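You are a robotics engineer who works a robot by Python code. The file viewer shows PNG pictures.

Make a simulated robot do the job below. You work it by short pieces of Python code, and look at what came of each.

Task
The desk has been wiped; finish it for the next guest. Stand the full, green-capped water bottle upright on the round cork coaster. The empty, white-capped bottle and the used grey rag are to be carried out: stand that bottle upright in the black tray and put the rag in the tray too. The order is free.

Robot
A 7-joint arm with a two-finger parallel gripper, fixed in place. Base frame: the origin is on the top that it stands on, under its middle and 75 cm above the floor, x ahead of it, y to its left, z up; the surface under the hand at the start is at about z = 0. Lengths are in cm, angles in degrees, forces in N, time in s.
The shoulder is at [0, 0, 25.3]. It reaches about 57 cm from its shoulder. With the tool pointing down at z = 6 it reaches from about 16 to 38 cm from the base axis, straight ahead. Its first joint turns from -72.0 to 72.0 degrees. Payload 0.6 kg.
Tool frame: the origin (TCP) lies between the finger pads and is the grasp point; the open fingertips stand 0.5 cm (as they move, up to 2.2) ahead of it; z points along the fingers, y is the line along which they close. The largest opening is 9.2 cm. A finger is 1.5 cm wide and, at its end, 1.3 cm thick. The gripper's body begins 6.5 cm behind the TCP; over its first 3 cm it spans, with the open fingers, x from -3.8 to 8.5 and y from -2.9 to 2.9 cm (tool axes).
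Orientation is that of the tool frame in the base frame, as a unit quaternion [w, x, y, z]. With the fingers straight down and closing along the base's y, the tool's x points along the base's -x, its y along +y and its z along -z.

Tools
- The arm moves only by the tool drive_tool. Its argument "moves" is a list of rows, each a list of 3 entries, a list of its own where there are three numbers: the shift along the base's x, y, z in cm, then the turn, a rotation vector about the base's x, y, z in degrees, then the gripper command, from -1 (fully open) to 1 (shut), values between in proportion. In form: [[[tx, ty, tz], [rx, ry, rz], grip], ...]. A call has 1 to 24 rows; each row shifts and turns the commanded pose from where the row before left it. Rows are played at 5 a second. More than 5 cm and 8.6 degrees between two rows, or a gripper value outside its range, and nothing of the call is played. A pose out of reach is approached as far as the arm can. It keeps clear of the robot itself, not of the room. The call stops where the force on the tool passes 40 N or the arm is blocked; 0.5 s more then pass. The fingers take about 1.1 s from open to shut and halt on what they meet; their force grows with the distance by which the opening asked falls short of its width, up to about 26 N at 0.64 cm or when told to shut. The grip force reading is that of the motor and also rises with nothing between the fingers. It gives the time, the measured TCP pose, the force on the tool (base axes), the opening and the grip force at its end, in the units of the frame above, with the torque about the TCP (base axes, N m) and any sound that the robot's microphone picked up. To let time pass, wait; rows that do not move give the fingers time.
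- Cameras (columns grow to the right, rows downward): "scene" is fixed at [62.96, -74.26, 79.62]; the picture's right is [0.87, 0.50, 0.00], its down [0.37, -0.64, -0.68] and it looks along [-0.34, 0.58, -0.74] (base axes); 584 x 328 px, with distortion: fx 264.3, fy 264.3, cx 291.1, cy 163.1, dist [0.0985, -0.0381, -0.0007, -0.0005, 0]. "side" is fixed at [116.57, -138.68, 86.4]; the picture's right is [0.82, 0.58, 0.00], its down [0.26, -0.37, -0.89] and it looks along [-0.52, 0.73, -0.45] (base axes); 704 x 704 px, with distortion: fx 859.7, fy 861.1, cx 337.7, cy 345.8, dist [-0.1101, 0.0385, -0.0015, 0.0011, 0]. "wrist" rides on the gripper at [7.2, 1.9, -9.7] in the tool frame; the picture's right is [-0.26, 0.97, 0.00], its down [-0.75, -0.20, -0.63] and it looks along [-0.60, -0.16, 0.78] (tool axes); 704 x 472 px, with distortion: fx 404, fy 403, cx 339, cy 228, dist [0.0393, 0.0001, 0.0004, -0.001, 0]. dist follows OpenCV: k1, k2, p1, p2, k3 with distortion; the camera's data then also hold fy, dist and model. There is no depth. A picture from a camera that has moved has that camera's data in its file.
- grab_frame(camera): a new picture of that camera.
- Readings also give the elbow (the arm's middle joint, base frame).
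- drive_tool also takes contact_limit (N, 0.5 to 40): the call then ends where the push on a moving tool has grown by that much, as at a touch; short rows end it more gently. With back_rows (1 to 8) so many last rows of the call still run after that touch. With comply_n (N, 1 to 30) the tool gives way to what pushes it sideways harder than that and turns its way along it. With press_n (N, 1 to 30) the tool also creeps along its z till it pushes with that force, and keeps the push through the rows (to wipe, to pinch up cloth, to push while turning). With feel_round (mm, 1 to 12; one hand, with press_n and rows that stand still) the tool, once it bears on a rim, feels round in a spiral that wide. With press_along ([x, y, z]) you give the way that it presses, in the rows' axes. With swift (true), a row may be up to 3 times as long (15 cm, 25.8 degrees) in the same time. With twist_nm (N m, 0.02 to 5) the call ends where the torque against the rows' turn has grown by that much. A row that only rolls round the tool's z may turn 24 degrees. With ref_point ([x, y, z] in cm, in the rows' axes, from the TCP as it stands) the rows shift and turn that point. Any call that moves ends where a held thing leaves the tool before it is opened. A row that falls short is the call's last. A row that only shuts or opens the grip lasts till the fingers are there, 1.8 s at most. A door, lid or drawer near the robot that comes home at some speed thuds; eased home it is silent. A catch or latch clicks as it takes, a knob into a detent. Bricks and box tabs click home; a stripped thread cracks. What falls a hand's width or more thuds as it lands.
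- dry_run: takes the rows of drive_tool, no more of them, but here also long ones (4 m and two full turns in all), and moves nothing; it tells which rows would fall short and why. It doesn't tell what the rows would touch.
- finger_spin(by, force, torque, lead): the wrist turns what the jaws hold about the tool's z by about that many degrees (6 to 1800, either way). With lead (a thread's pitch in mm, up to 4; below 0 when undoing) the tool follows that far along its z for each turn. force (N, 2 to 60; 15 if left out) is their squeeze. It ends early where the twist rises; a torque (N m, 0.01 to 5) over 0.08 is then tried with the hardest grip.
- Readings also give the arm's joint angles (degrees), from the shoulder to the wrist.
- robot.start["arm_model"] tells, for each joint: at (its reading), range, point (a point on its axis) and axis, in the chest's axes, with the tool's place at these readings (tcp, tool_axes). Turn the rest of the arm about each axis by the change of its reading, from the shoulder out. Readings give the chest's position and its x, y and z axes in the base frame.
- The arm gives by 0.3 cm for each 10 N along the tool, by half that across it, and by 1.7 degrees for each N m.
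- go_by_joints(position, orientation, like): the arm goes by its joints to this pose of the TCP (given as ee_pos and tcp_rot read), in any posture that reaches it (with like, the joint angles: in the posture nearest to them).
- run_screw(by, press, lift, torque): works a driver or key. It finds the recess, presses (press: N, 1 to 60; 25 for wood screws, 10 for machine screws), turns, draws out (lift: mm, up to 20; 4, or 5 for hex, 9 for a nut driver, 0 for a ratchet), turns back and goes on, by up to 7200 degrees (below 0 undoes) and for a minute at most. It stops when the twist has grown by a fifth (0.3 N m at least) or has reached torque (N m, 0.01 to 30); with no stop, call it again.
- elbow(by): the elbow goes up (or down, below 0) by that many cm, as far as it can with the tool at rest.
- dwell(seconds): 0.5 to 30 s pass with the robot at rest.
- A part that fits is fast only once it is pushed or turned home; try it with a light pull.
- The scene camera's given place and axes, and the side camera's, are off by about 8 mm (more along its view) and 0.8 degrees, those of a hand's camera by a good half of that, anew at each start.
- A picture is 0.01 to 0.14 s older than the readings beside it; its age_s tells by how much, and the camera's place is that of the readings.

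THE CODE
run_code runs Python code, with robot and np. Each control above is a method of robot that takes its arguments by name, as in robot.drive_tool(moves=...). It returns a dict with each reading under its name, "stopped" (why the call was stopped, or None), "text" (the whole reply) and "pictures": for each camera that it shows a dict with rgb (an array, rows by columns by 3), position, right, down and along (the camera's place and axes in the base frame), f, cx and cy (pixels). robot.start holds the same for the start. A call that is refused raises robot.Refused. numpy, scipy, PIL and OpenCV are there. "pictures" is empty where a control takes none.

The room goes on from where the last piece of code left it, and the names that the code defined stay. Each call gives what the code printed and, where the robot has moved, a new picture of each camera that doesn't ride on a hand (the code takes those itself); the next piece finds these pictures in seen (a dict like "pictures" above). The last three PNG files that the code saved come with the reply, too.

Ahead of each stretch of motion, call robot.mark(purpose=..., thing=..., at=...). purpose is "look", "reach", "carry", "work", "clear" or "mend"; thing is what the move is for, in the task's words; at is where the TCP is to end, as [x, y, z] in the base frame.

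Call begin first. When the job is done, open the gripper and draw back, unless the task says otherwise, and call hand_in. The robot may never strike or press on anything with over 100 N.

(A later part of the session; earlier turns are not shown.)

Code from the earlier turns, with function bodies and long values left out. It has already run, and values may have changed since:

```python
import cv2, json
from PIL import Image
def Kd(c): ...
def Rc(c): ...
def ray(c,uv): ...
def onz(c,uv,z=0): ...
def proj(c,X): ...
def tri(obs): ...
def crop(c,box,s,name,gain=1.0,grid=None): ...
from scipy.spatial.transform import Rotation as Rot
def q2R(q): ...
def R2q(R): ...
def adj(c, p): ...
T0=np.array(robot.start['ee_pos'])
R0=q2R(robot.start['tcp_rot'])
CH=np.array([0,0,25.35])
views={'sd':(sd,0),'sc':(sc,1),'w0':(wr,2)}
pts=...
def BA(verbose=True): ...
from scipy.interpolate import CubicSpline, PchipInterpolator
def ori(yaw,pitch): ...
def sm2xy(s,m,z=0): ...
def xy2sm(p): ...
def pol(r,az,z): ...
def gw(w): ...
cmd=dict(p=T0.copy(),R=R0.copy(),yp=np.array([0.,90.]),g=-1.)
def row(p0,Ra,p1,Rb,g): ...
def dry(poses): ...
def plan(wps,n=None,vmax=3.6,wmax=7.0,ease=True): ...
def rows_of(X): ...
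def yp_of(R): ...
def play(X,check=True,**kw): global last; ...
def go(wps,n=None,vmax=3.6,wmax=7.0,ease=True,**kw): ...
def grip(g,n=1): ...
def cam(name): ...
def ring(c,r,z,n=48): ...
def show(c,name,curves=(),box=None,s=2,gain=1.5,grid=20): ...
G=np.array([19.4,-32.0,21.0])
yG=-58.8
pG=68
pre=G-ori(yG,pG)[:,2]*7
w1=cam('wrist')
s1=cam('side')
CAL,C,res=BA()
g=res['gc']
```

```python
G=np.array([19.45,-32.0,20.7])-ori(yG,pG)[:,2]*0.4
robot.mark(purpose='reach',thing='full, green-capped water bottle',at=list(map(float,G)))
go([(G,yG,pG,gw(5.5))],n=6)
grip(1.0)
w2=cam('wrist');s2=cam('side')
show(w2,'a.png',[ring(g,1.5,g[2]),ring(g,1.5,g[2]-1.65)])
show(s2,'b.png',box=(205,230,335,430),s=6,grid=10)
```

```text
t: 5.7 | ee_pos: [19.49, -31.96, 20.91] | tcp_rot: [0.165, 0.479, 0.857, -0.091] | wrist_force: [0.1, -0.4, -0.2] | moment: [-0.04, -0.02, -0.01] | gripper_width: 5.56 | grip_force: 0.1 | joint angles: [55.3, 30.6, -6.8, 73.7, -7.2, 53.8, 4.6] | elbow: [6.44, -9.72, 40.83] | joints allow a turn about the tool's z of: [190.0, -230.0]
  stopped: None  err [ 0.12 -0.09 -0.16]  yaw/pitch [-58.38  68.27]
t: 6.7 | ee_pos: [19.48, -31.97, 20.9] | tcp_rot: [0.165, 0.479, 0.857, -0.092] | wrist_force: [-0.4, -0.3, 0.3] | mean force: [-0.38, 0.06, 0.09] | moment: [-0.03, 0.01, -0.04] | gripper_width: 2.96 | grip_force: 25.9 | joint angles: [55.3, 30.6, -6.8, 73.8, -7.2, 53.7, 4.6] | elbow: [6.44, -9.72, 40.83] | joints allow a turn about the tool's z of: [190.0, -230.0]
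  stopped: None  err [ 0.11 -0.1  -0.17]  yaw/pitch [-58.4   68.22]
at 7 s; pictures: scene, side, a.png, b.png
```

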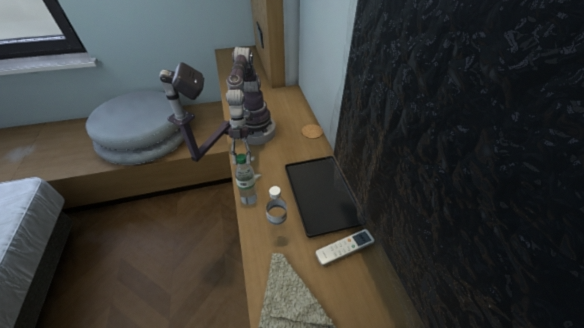

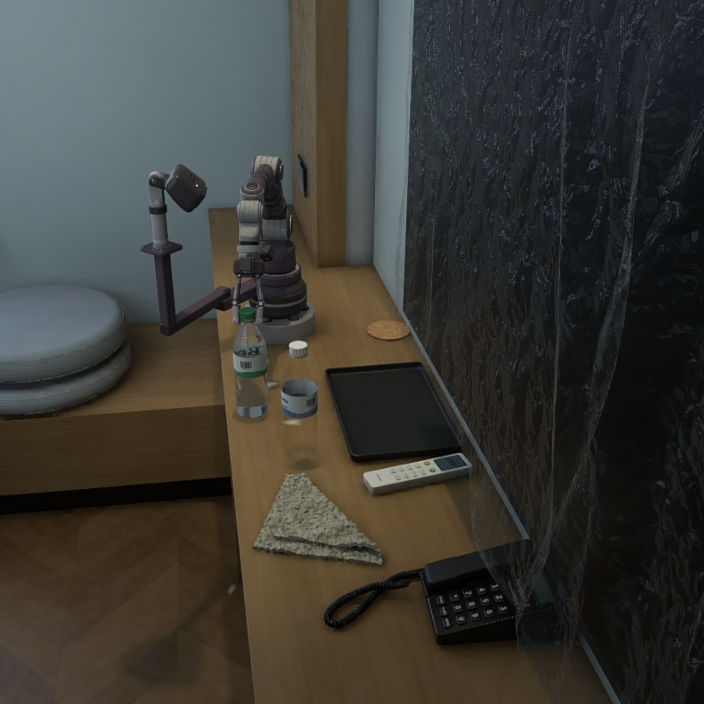

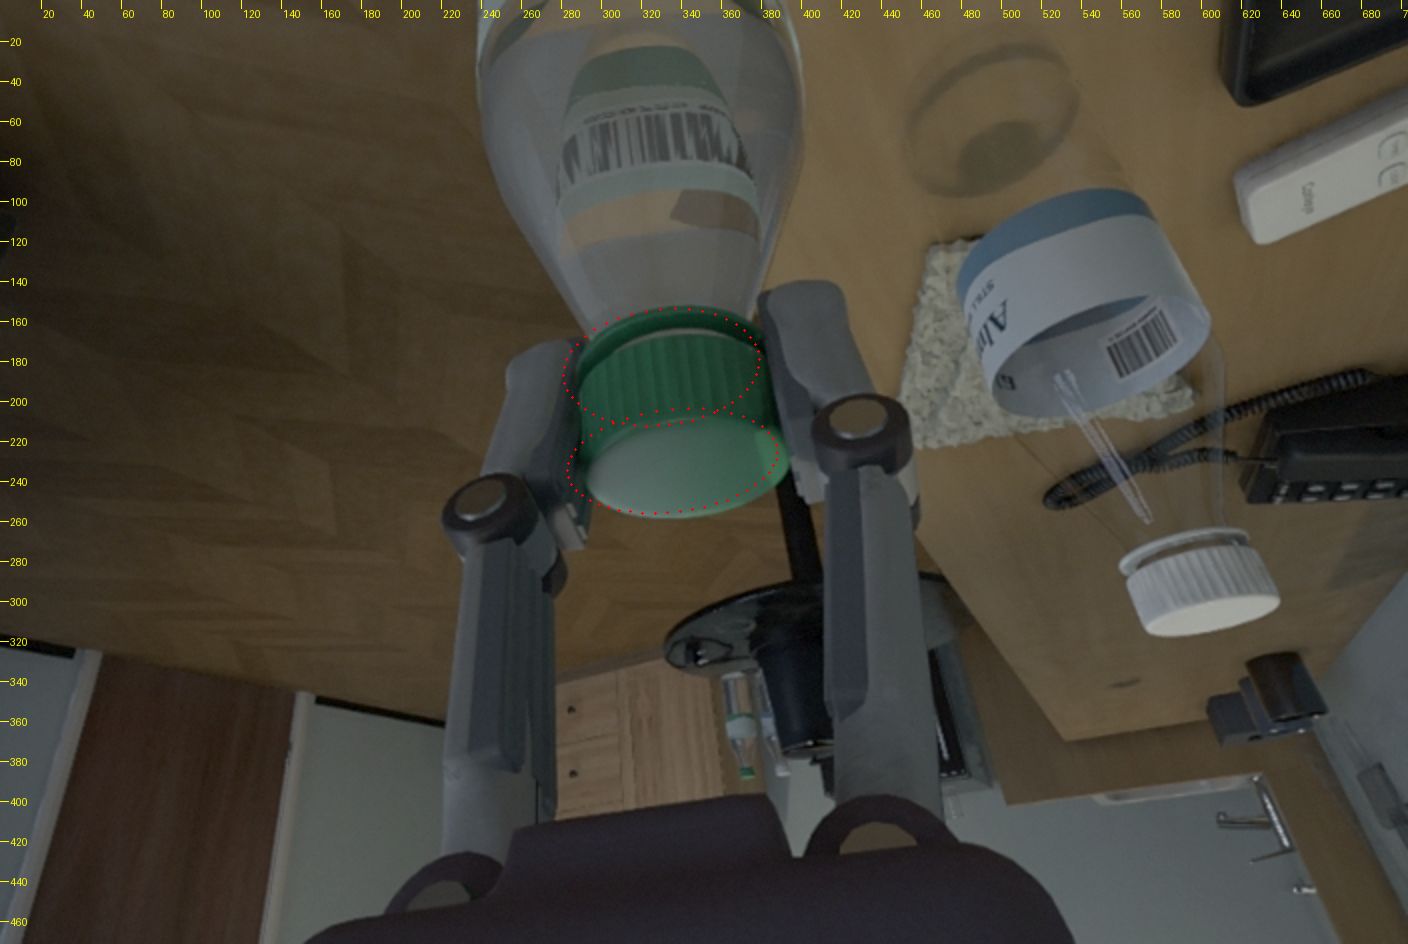

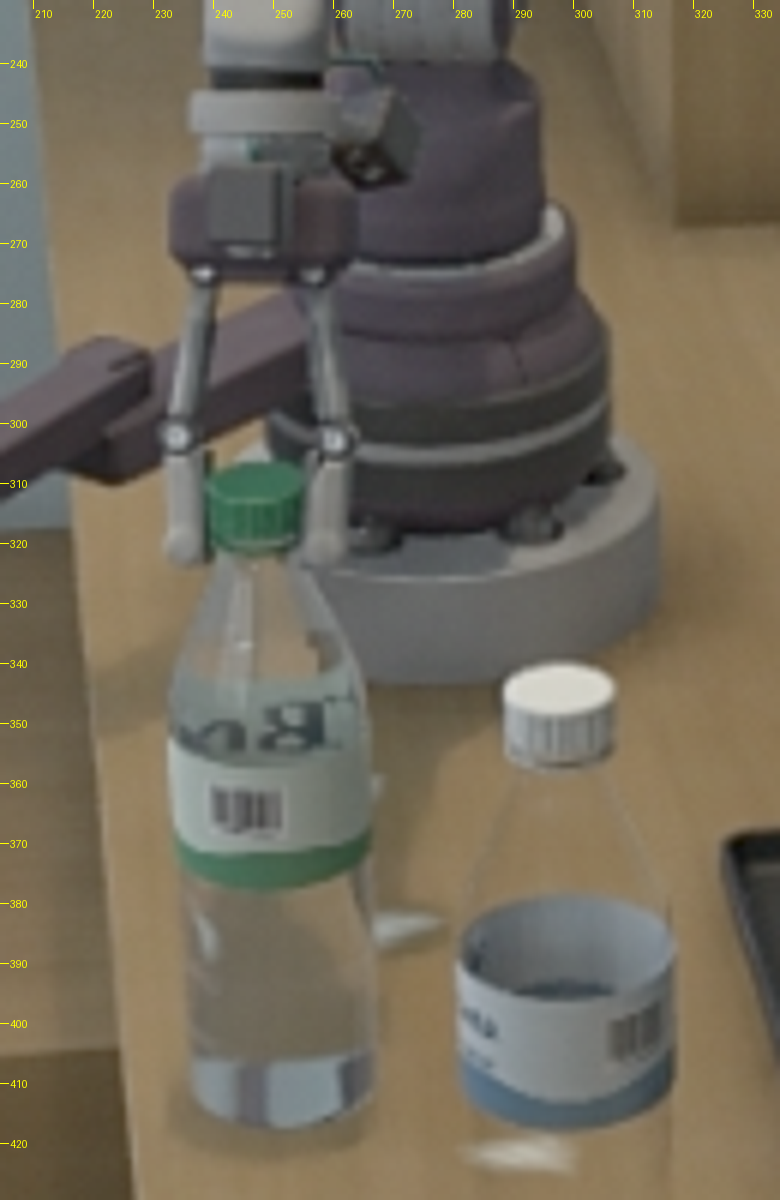

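```python
CO=np.array([21.6,13.3,0])
Pp=CO+[0,0,21.4]
robot.mark(purpose='carry',thing='full, green-capped water bottle',at=list(map(float,Pp)))
r=go([(pol(37.0,-58.3,24.5),-58.3,pG,1)],n=5)
assert not r['stopped'] and r['gripper_width']>2.7 and r['wrist_force'][2]<-3
r=go([(pol(33,-45,26),-45,pG,1),(pol(26,-10,26),-8,pG,1),(pol(24.3,20,25),23,pG,1),(CO+[-.1,-.1,23.3],35,pG,1)],n=22)
w3=cam('wrist');s3=cam('side');c3=cam('scene')
t=np.array(r['ee_pos'])
cur=[ring(t,1.5,t[2]+.65),ring(t,3.1,t[2]-20.9+13),ring(t,2.9,t[2]-20.9),ring(res['coaster'],4.95,.45)]
show(w3,'a.png',cur)
show(s3,'b.png',cur,box=(330,170,440,350),s=6,grid=10)
show(c3,'c.png',cur,box=(280,50,350,150),s=10,grid=10)
```

```text
t: 8.3 | ee_pos: [19.4, -31.64, 24.44] | tcp_rot: [0.165, 0.477, 0.859, -0.09] | wrist_force: [-1.3, -0.5, -5.3] | moment: [0.0, -0.02, 0.0] | gripper_width: 2.96 | grip_force: 25.9 | joint angles: [56.3, 29.1, -5.4, 65.6, -8.1, 63.4, 5.4] | elbow: [5.76, -9.35, 40.87] | joints allow a turn about the tool's z of: [240.0, -240.0]
  stopped: None  err [-0.04 -0.16 -0.06]  yaw/pitch [-58.06  68.34]
t: 13.1 | ee_pos: [21.58, 13.14, 23.19] | tcp_rot: [0.181, -0.295, 0.936, 0.058] | wrist_force: [0.8, -0.5, -4.5] | moment: [0.01, 0.01, 0.01] | gripper_width: 2.96 | grip_force: 25.5 | joint angles: [2.8, -8.5, 27.1, 116.4, -11.8, 48.8, 0.2] | elbow: [-0.62, 0.87, 44.41] | joints allow a turn about the tool's z of: [170.0, -170.0]
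  stopped: None  err [ 0.08 -0.06 -0.11]  yaw/pitch [35.01 68.08]
at 13 s; pictures: scene, side, a.png, b.png, c.png
```

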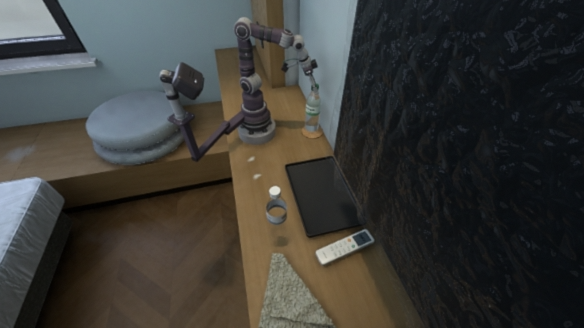

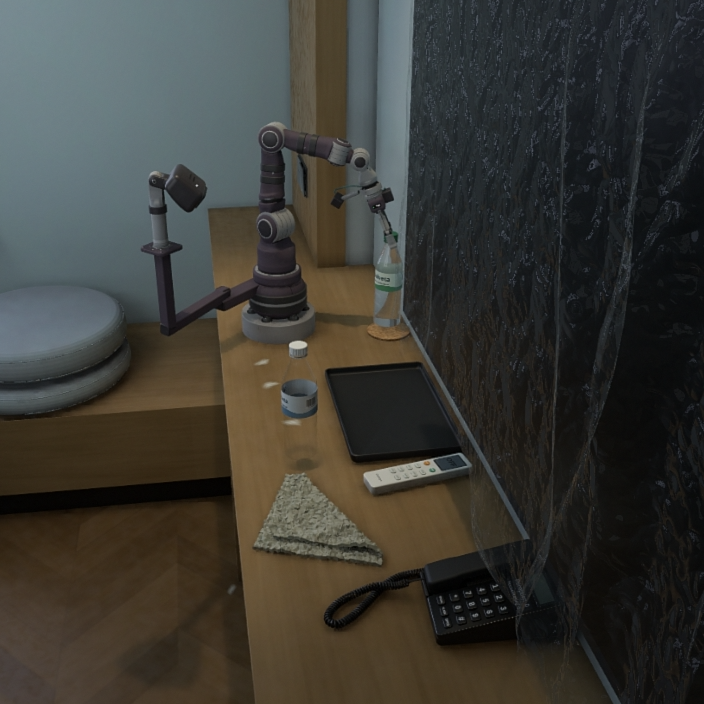

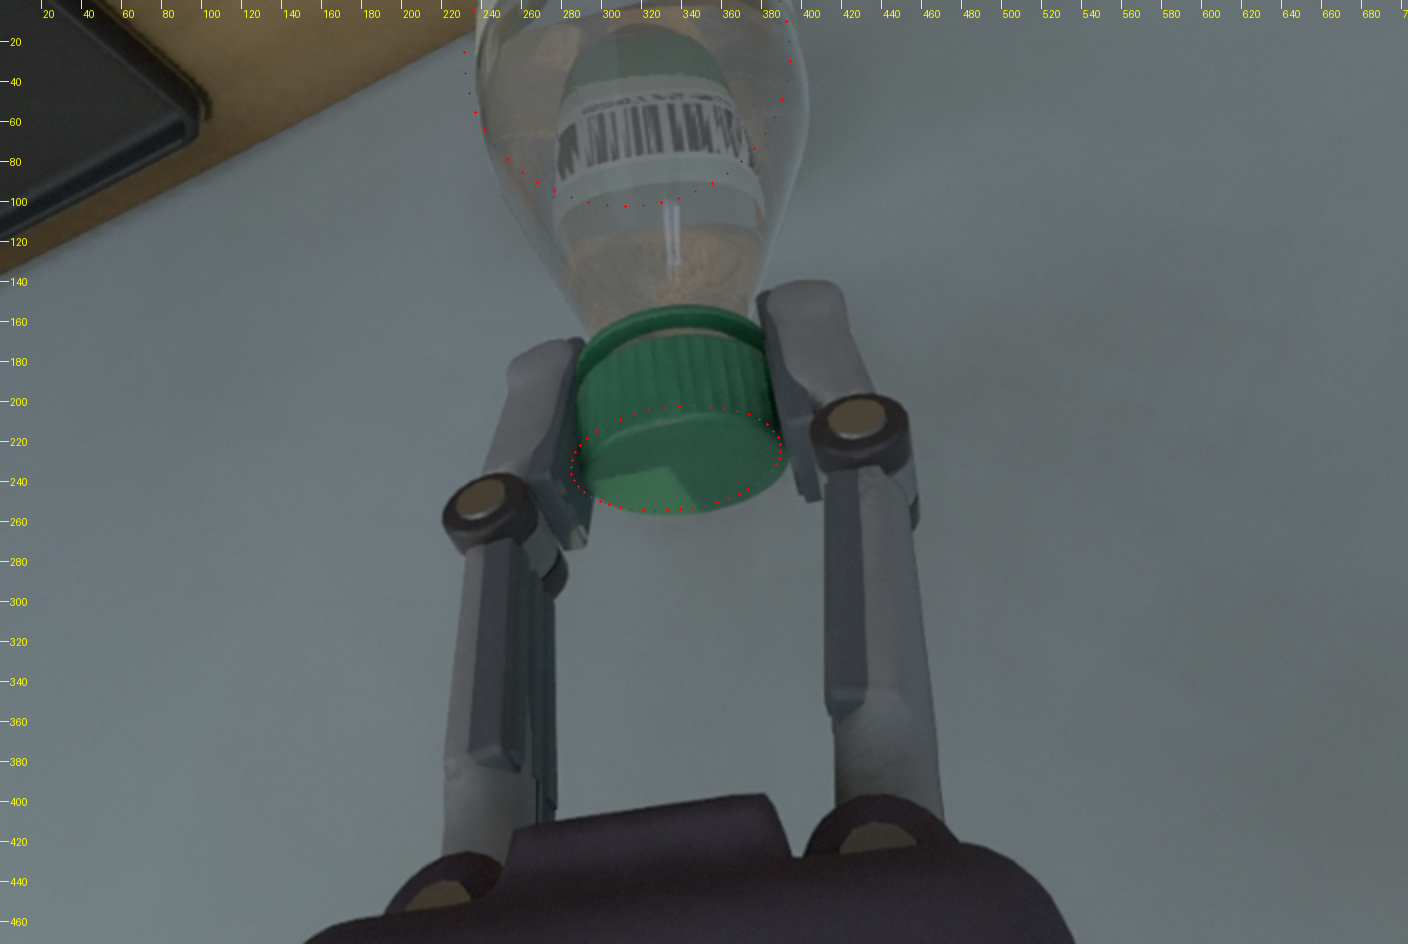

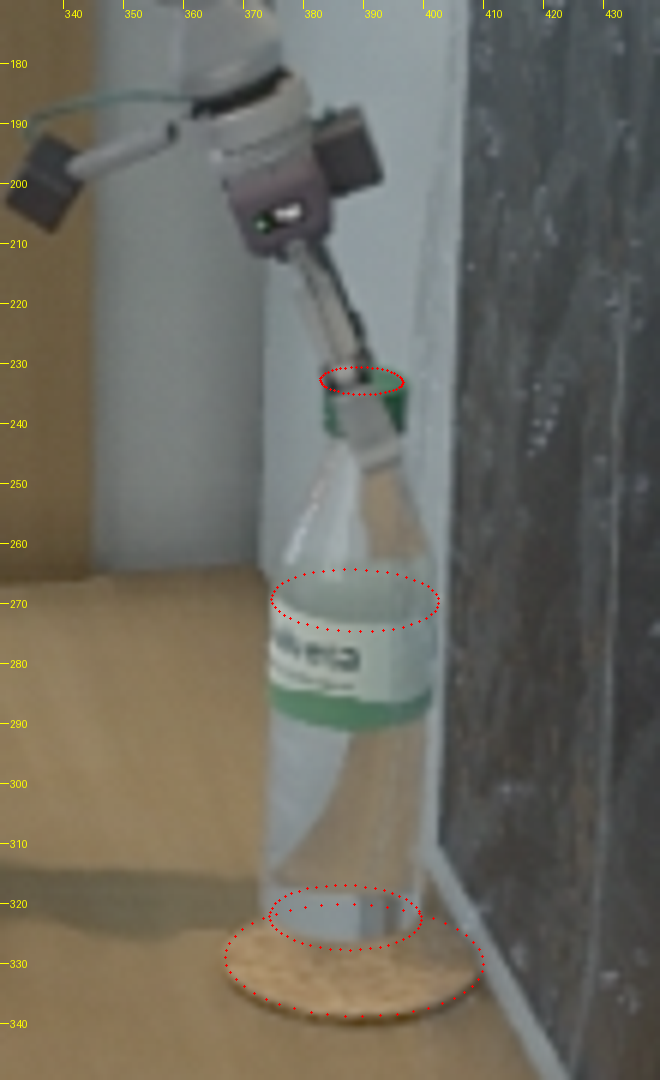

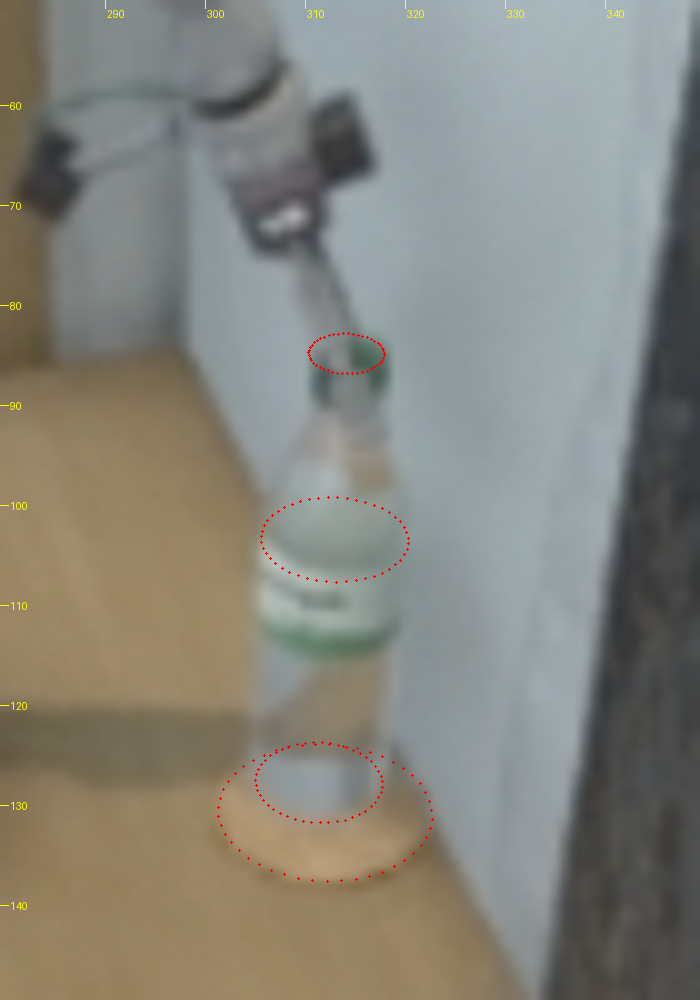

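```python
robot.mark(purpose='carry',thing='full, green-capped water bottle',at=[21.7,13.4,21.35])
X=np.array([[21.6,13.3,22.9,35,pG,1],[21.68,13.4,22.45,35,pG,1],[21.7,13.42,22.05,35,pG,1]]+[[21.7,13.42,z,35,pG,1] for z in (21.8,21.62,21.5,21.4,21.3,21.2)])
r=play(X,contact_limit=3.5)
s3=cam('side');t=np.array(r['ee_pos'])
show(s3,'b.png',[ring(res['coaster'],4.95,.45),ring(res['coaster'],2.9,.45)],box=(330,170,440,350),s=6,grid=10)
```

```text
t: 15.3 | ee_pos: [21.8, 13.39, 21.53] | tcp_rot: [0.181, -0.295, 0.936, 0.058] | wrist_force: [-0.1, -0.1, -3.2] | moment: [0.03, -0.02, 0.02] | gripper_width: 2.96 | grip_force: 26.1 | joint angles: [2.5, -6.1, 28.5, 119.7, -8.6, 43.6, -1.5] | elbow: [-0.15, 1.19, 44.42] | joints allow a turn about the tool's z of: [170.0, -170.0] | stopped in row 9: the force on the tool changed by as much as was asked; the commanded pose now lies on the row's line, as far along as the tool got
  stopped: stopped in row 9: the force on the tool changed by as much as was asked; the commanded pose now lies on the row's line, as far along as the tool got  err [ 0.1  -0.03  0.33]  yaw/pitch [35.01 68.08]
at 15 s; pictures: scene, side, b.png
```

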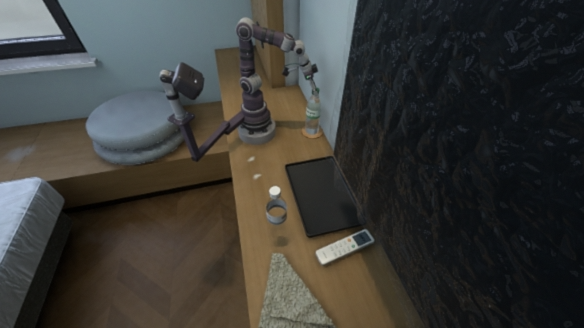

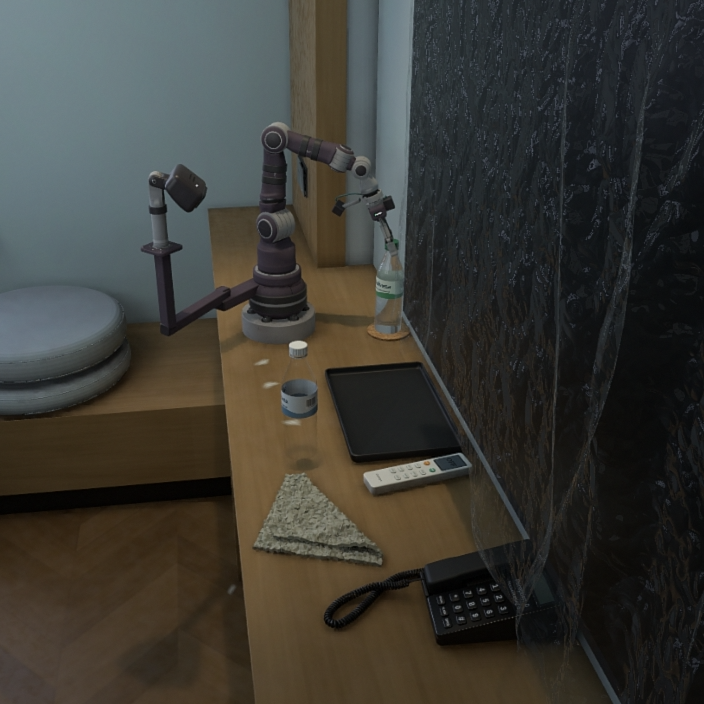

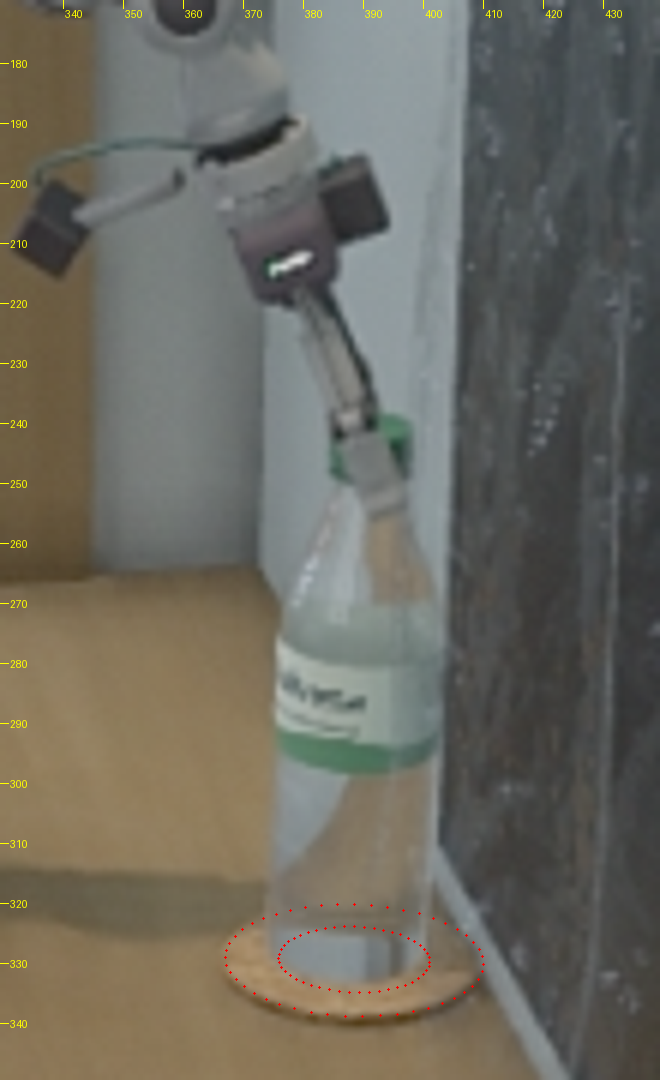

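```python
cmd.update(p=np.array([21.7,13.42,21.55]),R=ori(35,pG),yp=np.array([35.,pG]))
up=cmd['p']-ori(35,pG)[:,2]*5.5
robot.mark(purpose='clear',thing='full, green-capped water bottle',at=list(map(float,up)))
play(np.array([[21.7,13.42,21.5,35,pG,1],[21.7,13.42,21.5,35,pG,gw(6.5)]]),check=False)
assert last['gripper_width']>5.5
W=np.array([35.64,-37.56,20.7]); yW=-46.5; pW=40
Wg=W-ori(yW,pW)[:,2]*0.9
preW=Wg-ori(yW,pW)[:,2]*5
X=plan([(up,35,pG,gw(6.5)),(pol(25,10,29),14,63,gw(6.5)),(pol(37,-32,28),-32,49,gw(6.5)),(preW,yW,pW,gw(6.5))],n=24)
robot.mark(purpose='reach',thing='empty, white-capped bottle',at=list(map(float,Wg)))
play(X)
w4=cam('wrist');s4=cam('side');c4=cam('scene')
show(w4,'a.png',[ring(W,1.5,21.55),ring(W,1.5,19.9),ring(W,3.1,13),ring(W,2.9,0)])
show(s4,'b.png',[ring(res['coaster'],4.95,.45)],box=(230,170,440,480),s=4,grid=10)
```

```text
t: 16.3 | ee_pos: [21.7, 13.62, 21.41] | tcp_rot: [0.181, -0.295, 0.936, 0.058] | wrist_force: [-0.6, -0.1, -0.7] | moment: [0.01, -0.01, -0.01] | gripper_width: 6.47 | grip_force: 0.1 | joint angles: [2.4, -6.0, 28.7, 119.8, -8.3, 43.3, -1.4] | elbow: [-0.15, 1.19, 44.42] | joints allow a turn about the tool's z of: [170.0, -170.0]
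  stopped: None  err [ 0.    0.2  -0.09]  yaw/pitch [35.01 68.08]
t: 21.6 | ee_pos: [32.62, -34.21, 24.51] | tcp_rot: [0.388, 0.356, 0.835, -0.164] | wrist_force: [-0.1, 0.1, -1.0] | moment: [0.01, 0.03, 0.03] | gripper_width: 6.47 | grip_force: 0.0 | joint angles: [43.3, 41.1, -8.1, 61.1, -6.8, 27.8, 5.2] | elbow: [10.11, -10.06, 38.0] | joints allow a turn about the tool's z of: [270.0, -270.0]
  stopped: None  err [0.09 0.07 0.02]  yaw/pitch [-46.12  40.21]
at 22 s; pictures: scene, side, a.png, b.png
```

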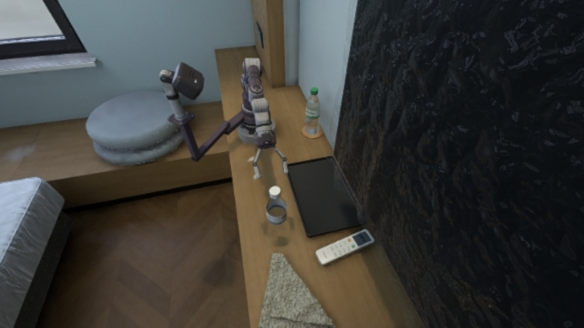

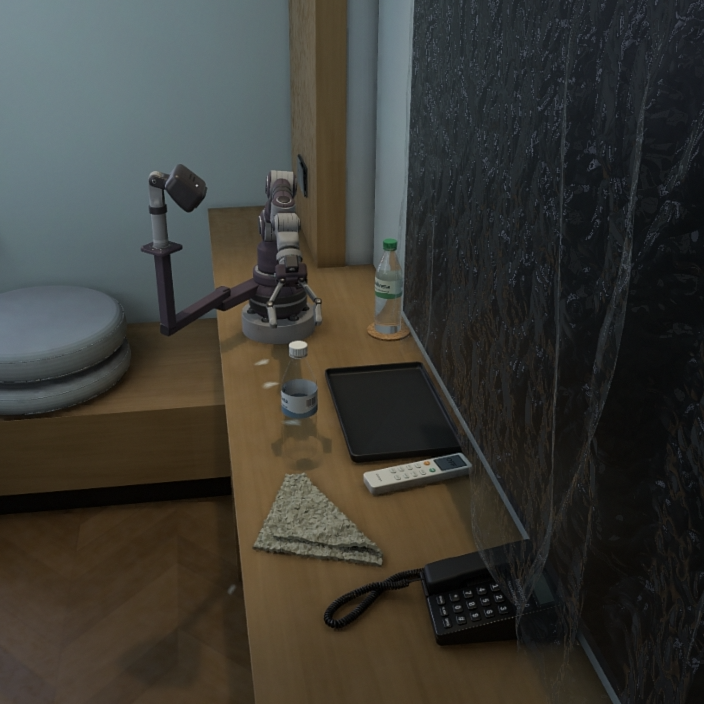

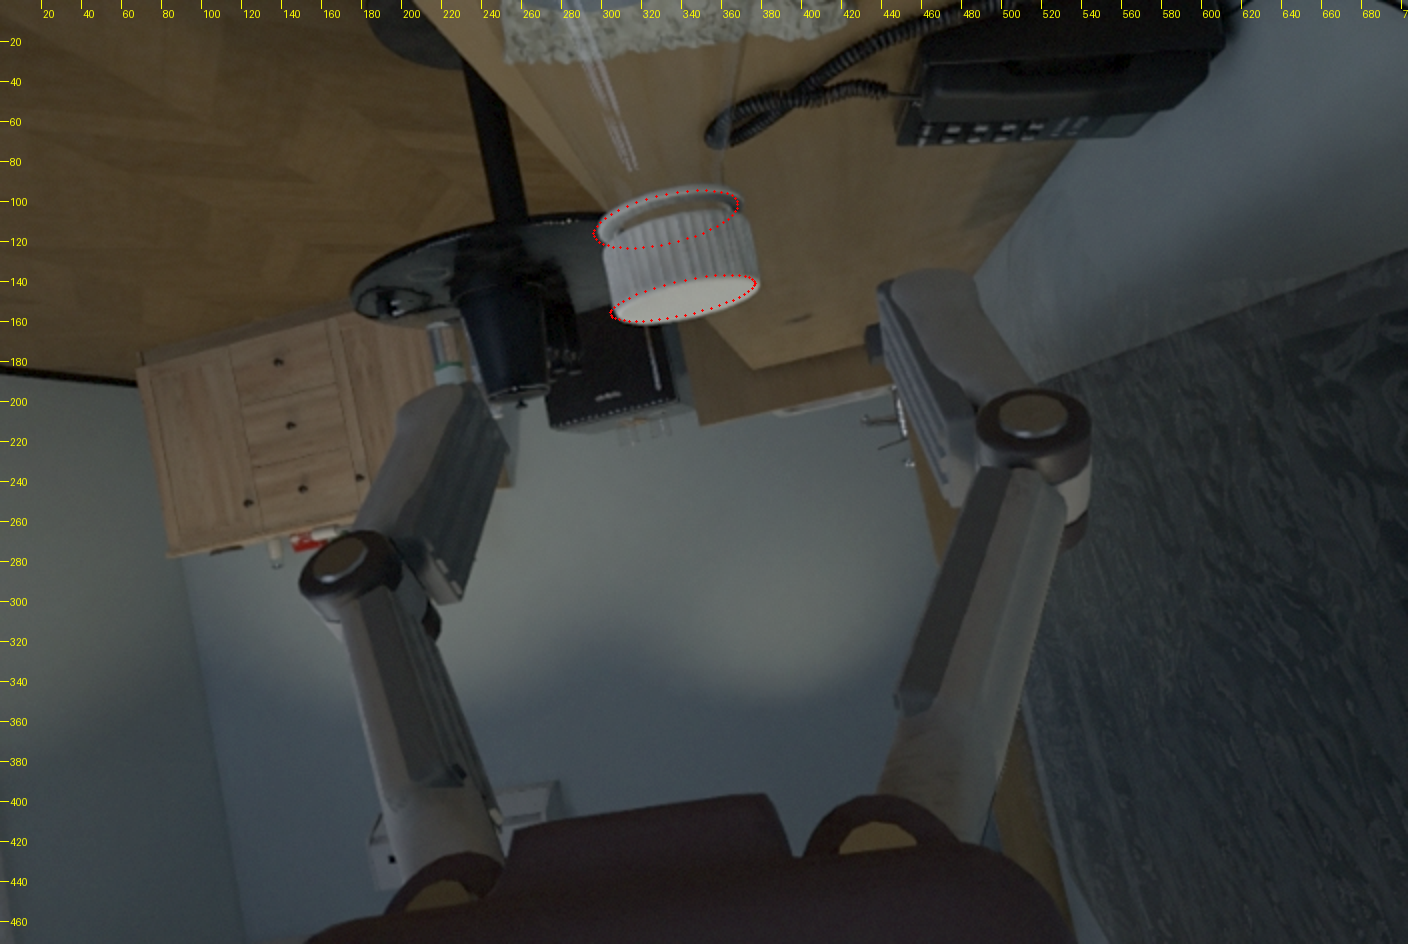

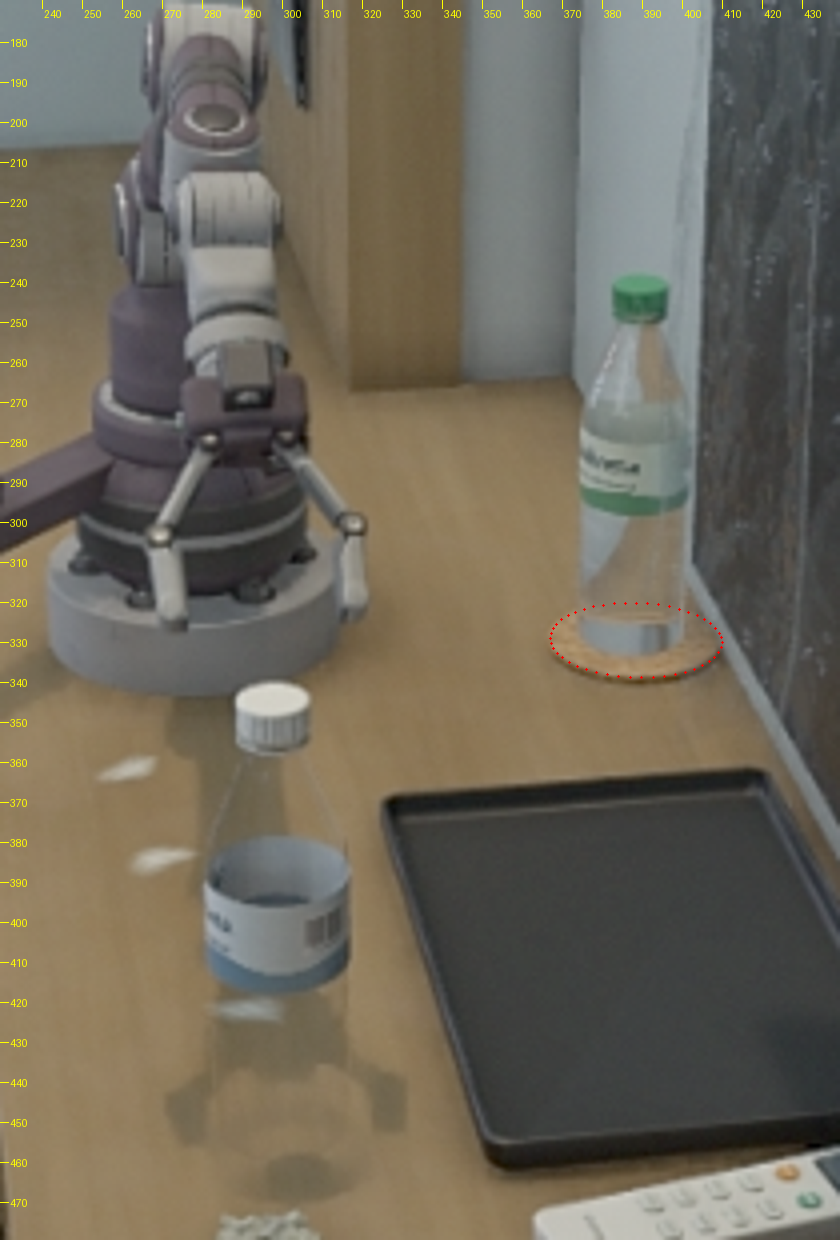

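```python
print(tri([(w4,(342.7,149.3)),(w2,(605,306)),(C['sd'],(297.7,344.2))]))
W=np.array([35.68,-37.52,20.75]); Wg=W-ori(yW,pW)[:,2]*0.9
robot.mark(purpose='reach',thing='empty, white-capped bottle',at=list(map(float,Wg)))
go([(Wg,yW,pW,gw(5.0))],n=6)
grip(1.0)
stW=last
w5=cam('wrist');s5=cam('side');c5=cam('scene')
cur=[ring(W,1.5,21.55),ring(W,1.5,19.85),ring(W,3.1,13.1),ring(W,3.1,8.8),ring(W,2.9,0)]
show(w5,'a.png',cur)
show(s5,'b.png',cur,box=(250,270,350,480),s=6,grid=10)
```

```text
(array([ 35.76, -37.65,  21.56]), [0.04, 0.04, 0.02])
t: 23.4 | ee_pos: [35.19, -37.12, 21.28] | tcp_rot: [0.387, 0.356, 0.835, -0.163] | wrist_force: [-0.3, -0.2, 0.3] | moment: [-0.01, -0.02, 0.01] | gripper_width: 5.15 | grip_force: 0.1 | joint angles: [46.2, 63.0, -5.4, 29.9, -6.3, 37.1, 6.0] | elbow: [12.17, -12.95, 31.79] | joints allow a turn about the tool's z of: [200.0, -200.0]
  stopped: None  err [-0.02 -0.1  -0.05]  yaw/pitch [-46.09  40.35]
t: 24.4 | ee_pos: [35.18, -37.13, 21.28] | tcp_rot: [0.387, 0.356, 0.835, -0.163] | wrist_force: [-0.3, -0.4, 0.9] | mean force: [-0.05, -0.06, -0.02] | moment: [0.0, 0.0, -0.01] | gripper_width: 2.99 | grip_force: 26.3 | joint angles: [46.2, 63.0, -5.4, 29.8, -6.4, 37.1, 6.0] | elbow: [12.17, -12.95, 31.79] | joints allow a turn about the tool's z of: [200.0, -200.0]
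  stopped: None  err [-0.03 -0.11 -0.05]  yaw/pitch [-46.09  40.35]
at 24 s; pictures: scene, side, a.png, b.png
```

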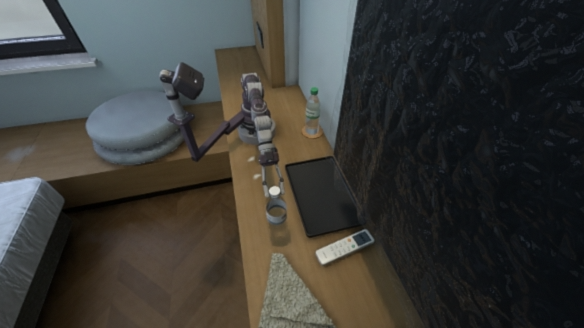

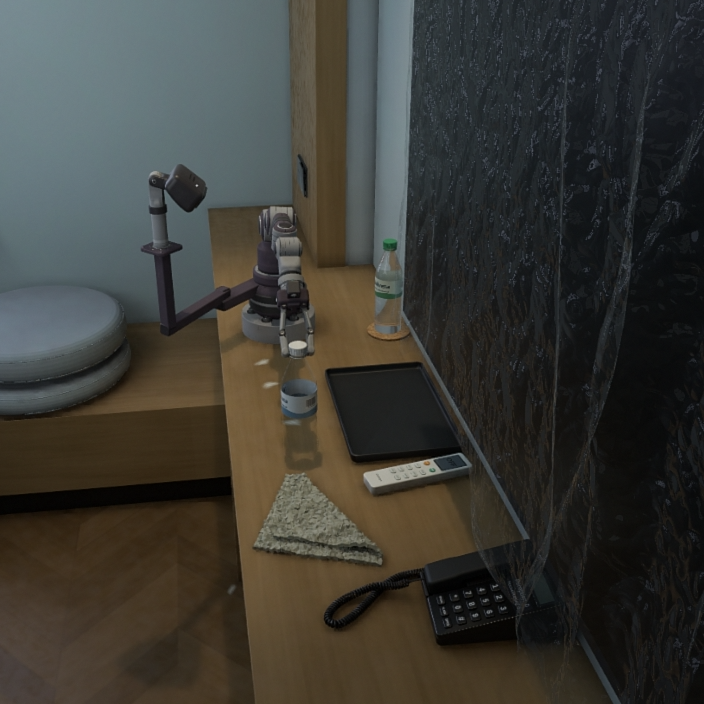

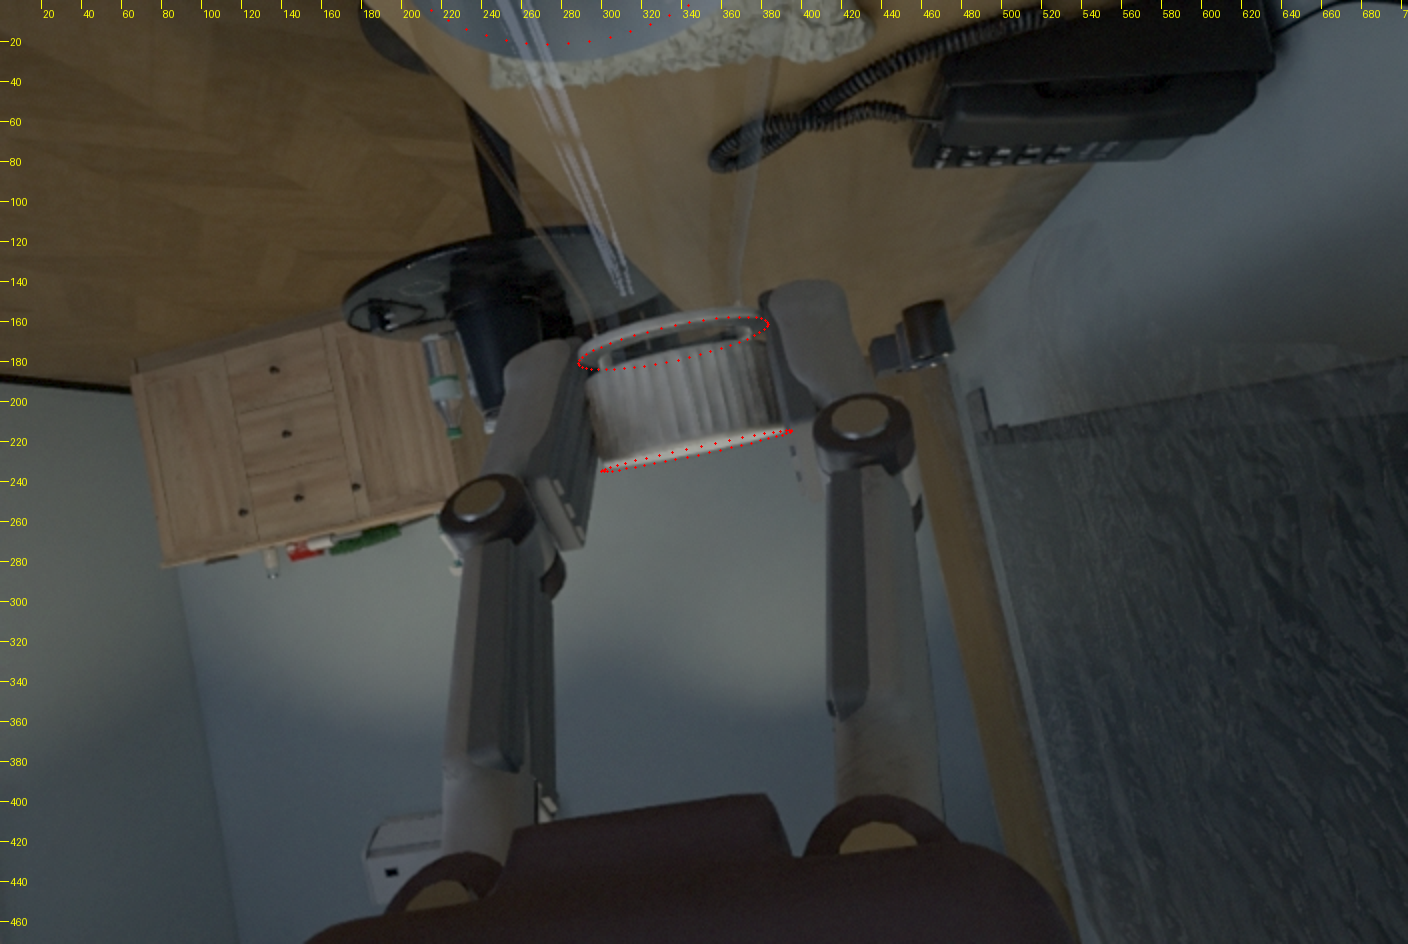

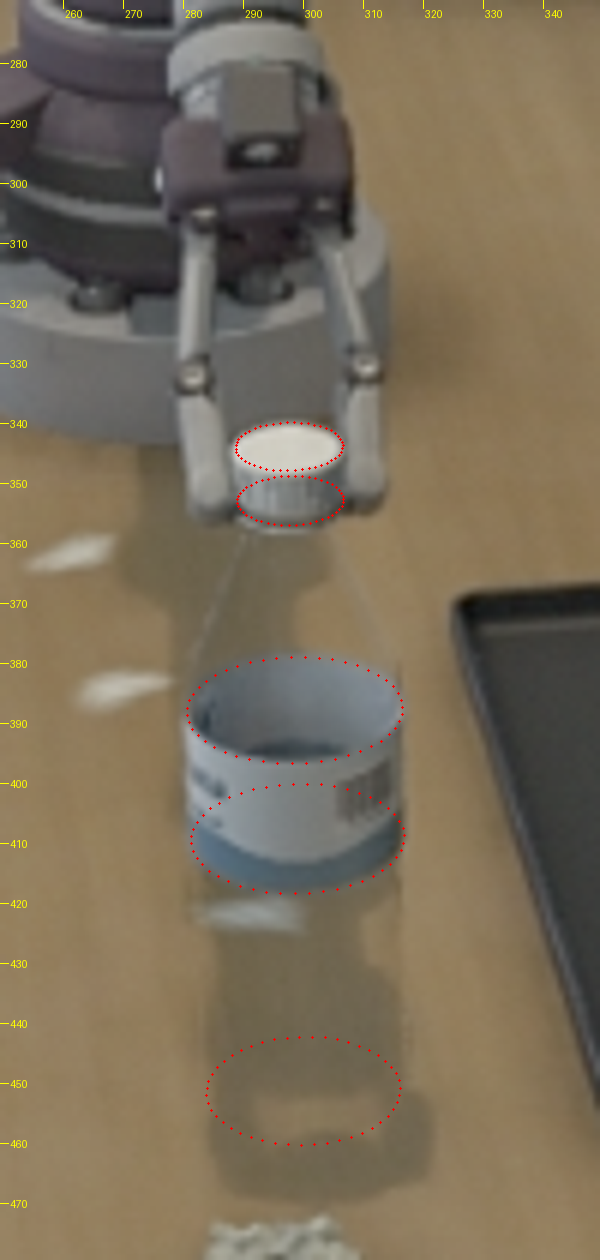

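```python
Rg=q2R(stW['tcp_rot']);Tg=np.array(stW['ee_pos'])
capT=Rg.T@(np.array([35.74,-37.66,20.7])-Tg); print(capT)
capT[1]=0
alpha=40.35
def heelT(al=None):
    a=np.radians(alpha if al is None else al)
    return capT+20.7*np.array([np.cos(a),0,np.sin(a)])+2.9*np.array([np.sin(a),0,-np.cos(a)])
def tcp_for(heel,yaw,pitch,al=None): return heel-ori(yaw,pitch)@heelT(al)
def wristd(p,yaw,pitch): return np.linalg.norm(p-ori(yaw,pitch)[:,2]*18.4-CH)
def bottle(r,al=None):
    a=np.radians(alpha if al is None else al);R=q2R(r['tcp_rot']);T=np.array(r['ee_pos'])
    d=np.array([np.cos(a),0,np.sin(a)]);e=np.array([np.sin(a),0,-np.cos(a)]);t=np.linspace(0,2*np.pi,48)
    return [T+(capT+d*(20.7-h)+rad*(np.outer(np.cos(t),e)+np.outer(np.sin(t),[0,1,0])))@R.T for h,rad in[(21.55,1.5),(13.1,3.1),(8.85,3.1),(0,2.9)]]
yD=-47.2
for b in(8,4,0):
    for s in (65,66,67):
        for z in (2.8,.5):
            p=tcp_for(sm2xy(s,-2.6,z),yD,b);print(b,s,z,p,round(wristd(p,yD,b),2))
print('now',wristd(cmd['p'],yW,pW))
def smgrid(c,name,box,s=7,ss=range(30,90,5),ms=range(-15,30,5),z=.6,curves=(),gain=1.3):
    from PIL import ImageDraw
    show(c,name,curves,box,s,gain,1000); im=Image.open(name); d=ImageDraw.Draw(im)
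    for a in ss:
        for m in ms:
            p=(proj(c,sm2xy(a,m,z))[0]-box[:2]+.5)*s
            d.ellipse([p[0]-2,p[1]-2,p[0]+2,p[1]+2],fill='blue'); d.text((p[0]+3,p[1]),'%d,%d'%(a,m),fill='cyan')
    im.save(name)
def top(c,name,s0=20,s1=95,m0=-16,m1=32,z=.6,k=14,gain=1.4):
    from PIL import ImageDraw
    ss,mm=np.meshgrid(np.arange(s0,s1,1/k),np.arange(m0,m1,1/k),indexing='ij')
    X=np.c_[((ss+mm)/2**.5).ravel(),((mm-ss)/2**.5).ravel(),np.full(ss.size,z)]
    uv=proj(c,X).reshape(*ss.shape,2).astype(np.float32)
    a=cv2.remap(c['rgb'],uv[...,0],uv[...,1],cv2.INTER_CUBIC)
    im=Image.fromarray(np.clip(255*(a/255.)**(1/gain),0,255).astype(np.uint8));d=ImageDraw.Draw(im)
    for s in range(int(np.ceil(s0/5))*5,s1,5):
        for m in range(int(np.ceil(m0/5))*5,m1,5):
            x,y=(m-m0)*k,(s-s0)*k;d.ellipse([x-1,y-1,x+1,y+1],fill='red');d.text((x+2,y),'%d,%d'%(s,m),fill='cyan')
    im.save(name)
top(s5,'a.png');top(c5,'b.png')
```

```text
[-0.06  0.03  0.96]
8 65 2.8 [ 37.61 -40.77  21.92] 37.25
8 65 0.5 [ 37.61 -40.77  19.62] 37.38
8 66 2.8 [ 38.32 -41.47  21.92] 38.25
8 66 0.5 [ 38.32 -41.47  19.62] 38.37
8 67 2.8 [ 39.02 -42.18  21.92] 39.25
8 67 0.5 [ 39.02 -42.18  19.62] 39.37
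4 65 2.8 [ 36.72 -39.8   21.2 ] 35.91
4 65 0.5 [ 36.72 -39.8   18.9 ] 36.17
4 66 2.8 [ 37.43 -40.51  21.2 ] 36.91
4 66 0.5 [ 37.43 -40.51  18.9 ] 37.16
4 67 2.8 [ 38.13 -41.22  21.2 ] 37.91
4 67 0.5 [ 38.13 -41.22  18.9 ] 38.15
0 65 2.8 [ 35.86 -38.88  20.4 ] 34.85
0 65 0.5 [ 35.86 -38.88  18.1 ] 35.25
0 66 2.8 [ 36.57 -39.59  20.4 ] 35.84
0 66 0.5 [ 36.57 -39.59  18.1 ] 36.23
0 67 2.8 [ 37.28 -40.3   20.4 ] 36.83
0 67 0.5 [ 37.28 -40.3   18.1 ] 37.21
now 37.80651602828431
at 24 s; pictures: a.png, b.png
```

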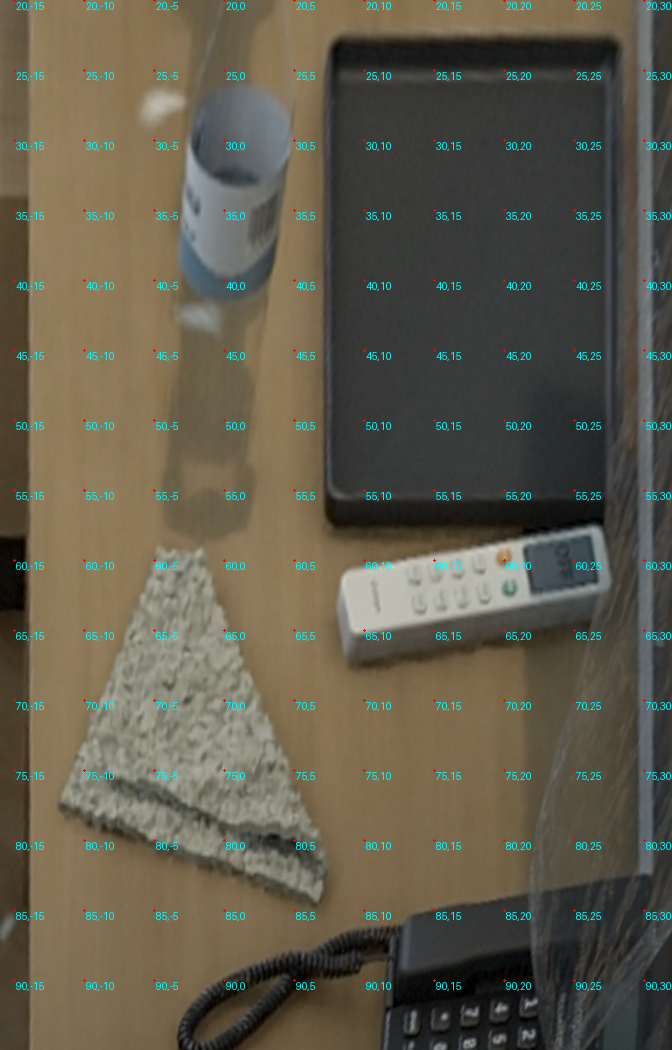

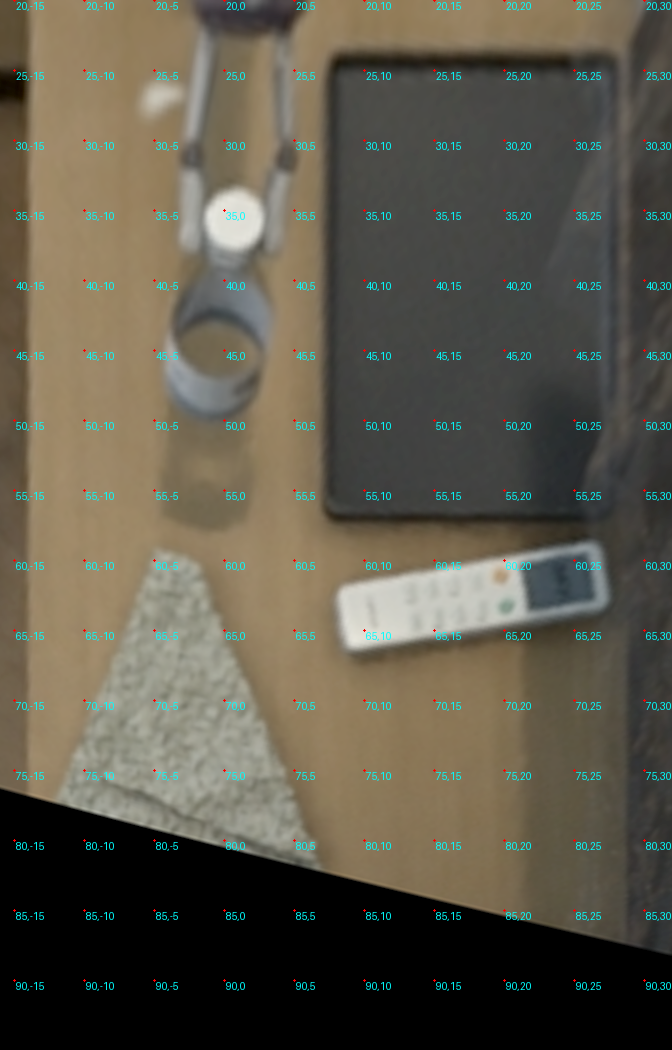

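```python
bD=3;mD=-2.8
end=tcp_for(sm2xy(66.5,mD,.6),yD,bD)
robot.mark(purpose='reach',thing='used grey rag (with the base of the empty bottle)',at=list(map(float,end)))
X=plan([(tcp_for(sm2xy(50.5,-1.5,2.4),-46.6,37),-46.6,37,1),(tcp_for(sm2xy(59,-2.2,3.8),-46.9,19),-46.9,19,1),(tcp_for(sm2xy(66.5,mD,2.2),yD,bD),yD,bD,1)],n=12)
print([round(wristd(x[:3],x[3],x[4]),1) for x in X]); print([round((x[:3]+ori(x[3],x[4])@heelT())[2],1) for x in X])
r=play(X); assert not r['stopped']
w6=cam('wrist');st6=r
X=np.array([list(tcp_for(sm2xy(66.5,mD,z),yD,bD))+[yD,bD,1] for z in (1.8,1.45,1.15,.9,.7,.55,.4,.25,.1)])
r=play(X,contact_limit=2.5)
def heel_now(r,al=None): return xy2sm(np.array(r['ee_pos'])+q2R(r['tcp_rot'])@heelT(al))
print('heel',heel_now(r))
w7=cam('wrist');s7=cam('side');c7=cam('scene')
show(s7,'a.png',bottle(r),box=(240,330,400,580),s=5,grid=10)
show(c7,'b.png',bottle(r),box=(240,180,340,328),s=8,grid=10)
show(w7,'c.png',bottle(r))
```

```text
[np.float64(37.8), np.float64(38.0), np.float64(37.6), np.float64(37.1), np.float64(36.7), np.float64(36.4), np.float64(36.2), np.float64(36.1), np.float64(36.3), np.float64(36.6), np.float64(37.0), np.float64(37.2)]
[np.float64(0.5), np.float64(1.7), np.float64(2.6), np.float64(2.9), np.float64(3.1), np.float64(3.5), np.float64(3.8), np.float64(3.9), np.float64(3.5), np.float64(2.8), np.float64(2.4), np.float64(2.2)]
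t: 27.3 | ee_pos: [37.46, -40.76, 20.38] | tcp_rot: [0.629, 0.288, 0.667, -0.276] | wrist_force: [0.2, 0.4, -0.4] | moment: [0.02, 0.05, 0.01] | gripper_width: 2.99 | grip_force: 26.5 | joint angles: [45.3, 75.5, -6.9, 41.4, -0.4, -23.7, 6.2] | elbow: [13.17, -13.68, 27.78] | joints allow a turn about the tool's z of: [320.0, -320.0]
  stopped: None  err [ 0.04  0.01 -0.03]  yaw/pitch [-47.03   3.21]
t: 29.6 | ee_pos: [37.46, -40.75, 18.45] | tcp_rot: [0.631, 0.286, 0.666, -0.277] | wrist_force: [-0.5, -0.5, 1.5] | moment: [-0.1, -0.05, -0.04] | gripper_width: 2.99 | grip_force: 25.9 | joint angles: [45.5, 80.8, -6.6, 36.9, 0.2, -24.7, 6.2] | elbow: [13.59, -13.76, 26.09] | joints allow a turn about the tool's z of: [320.0, -320.0]
  stopped: None  err [0.04 0.02 0.14]  yaw/pitch [-46.92   2.89]
heel [66.54 -2.85  0.26]
at 30 s; pictures: scene, side, a.png, b.png, c.png
```

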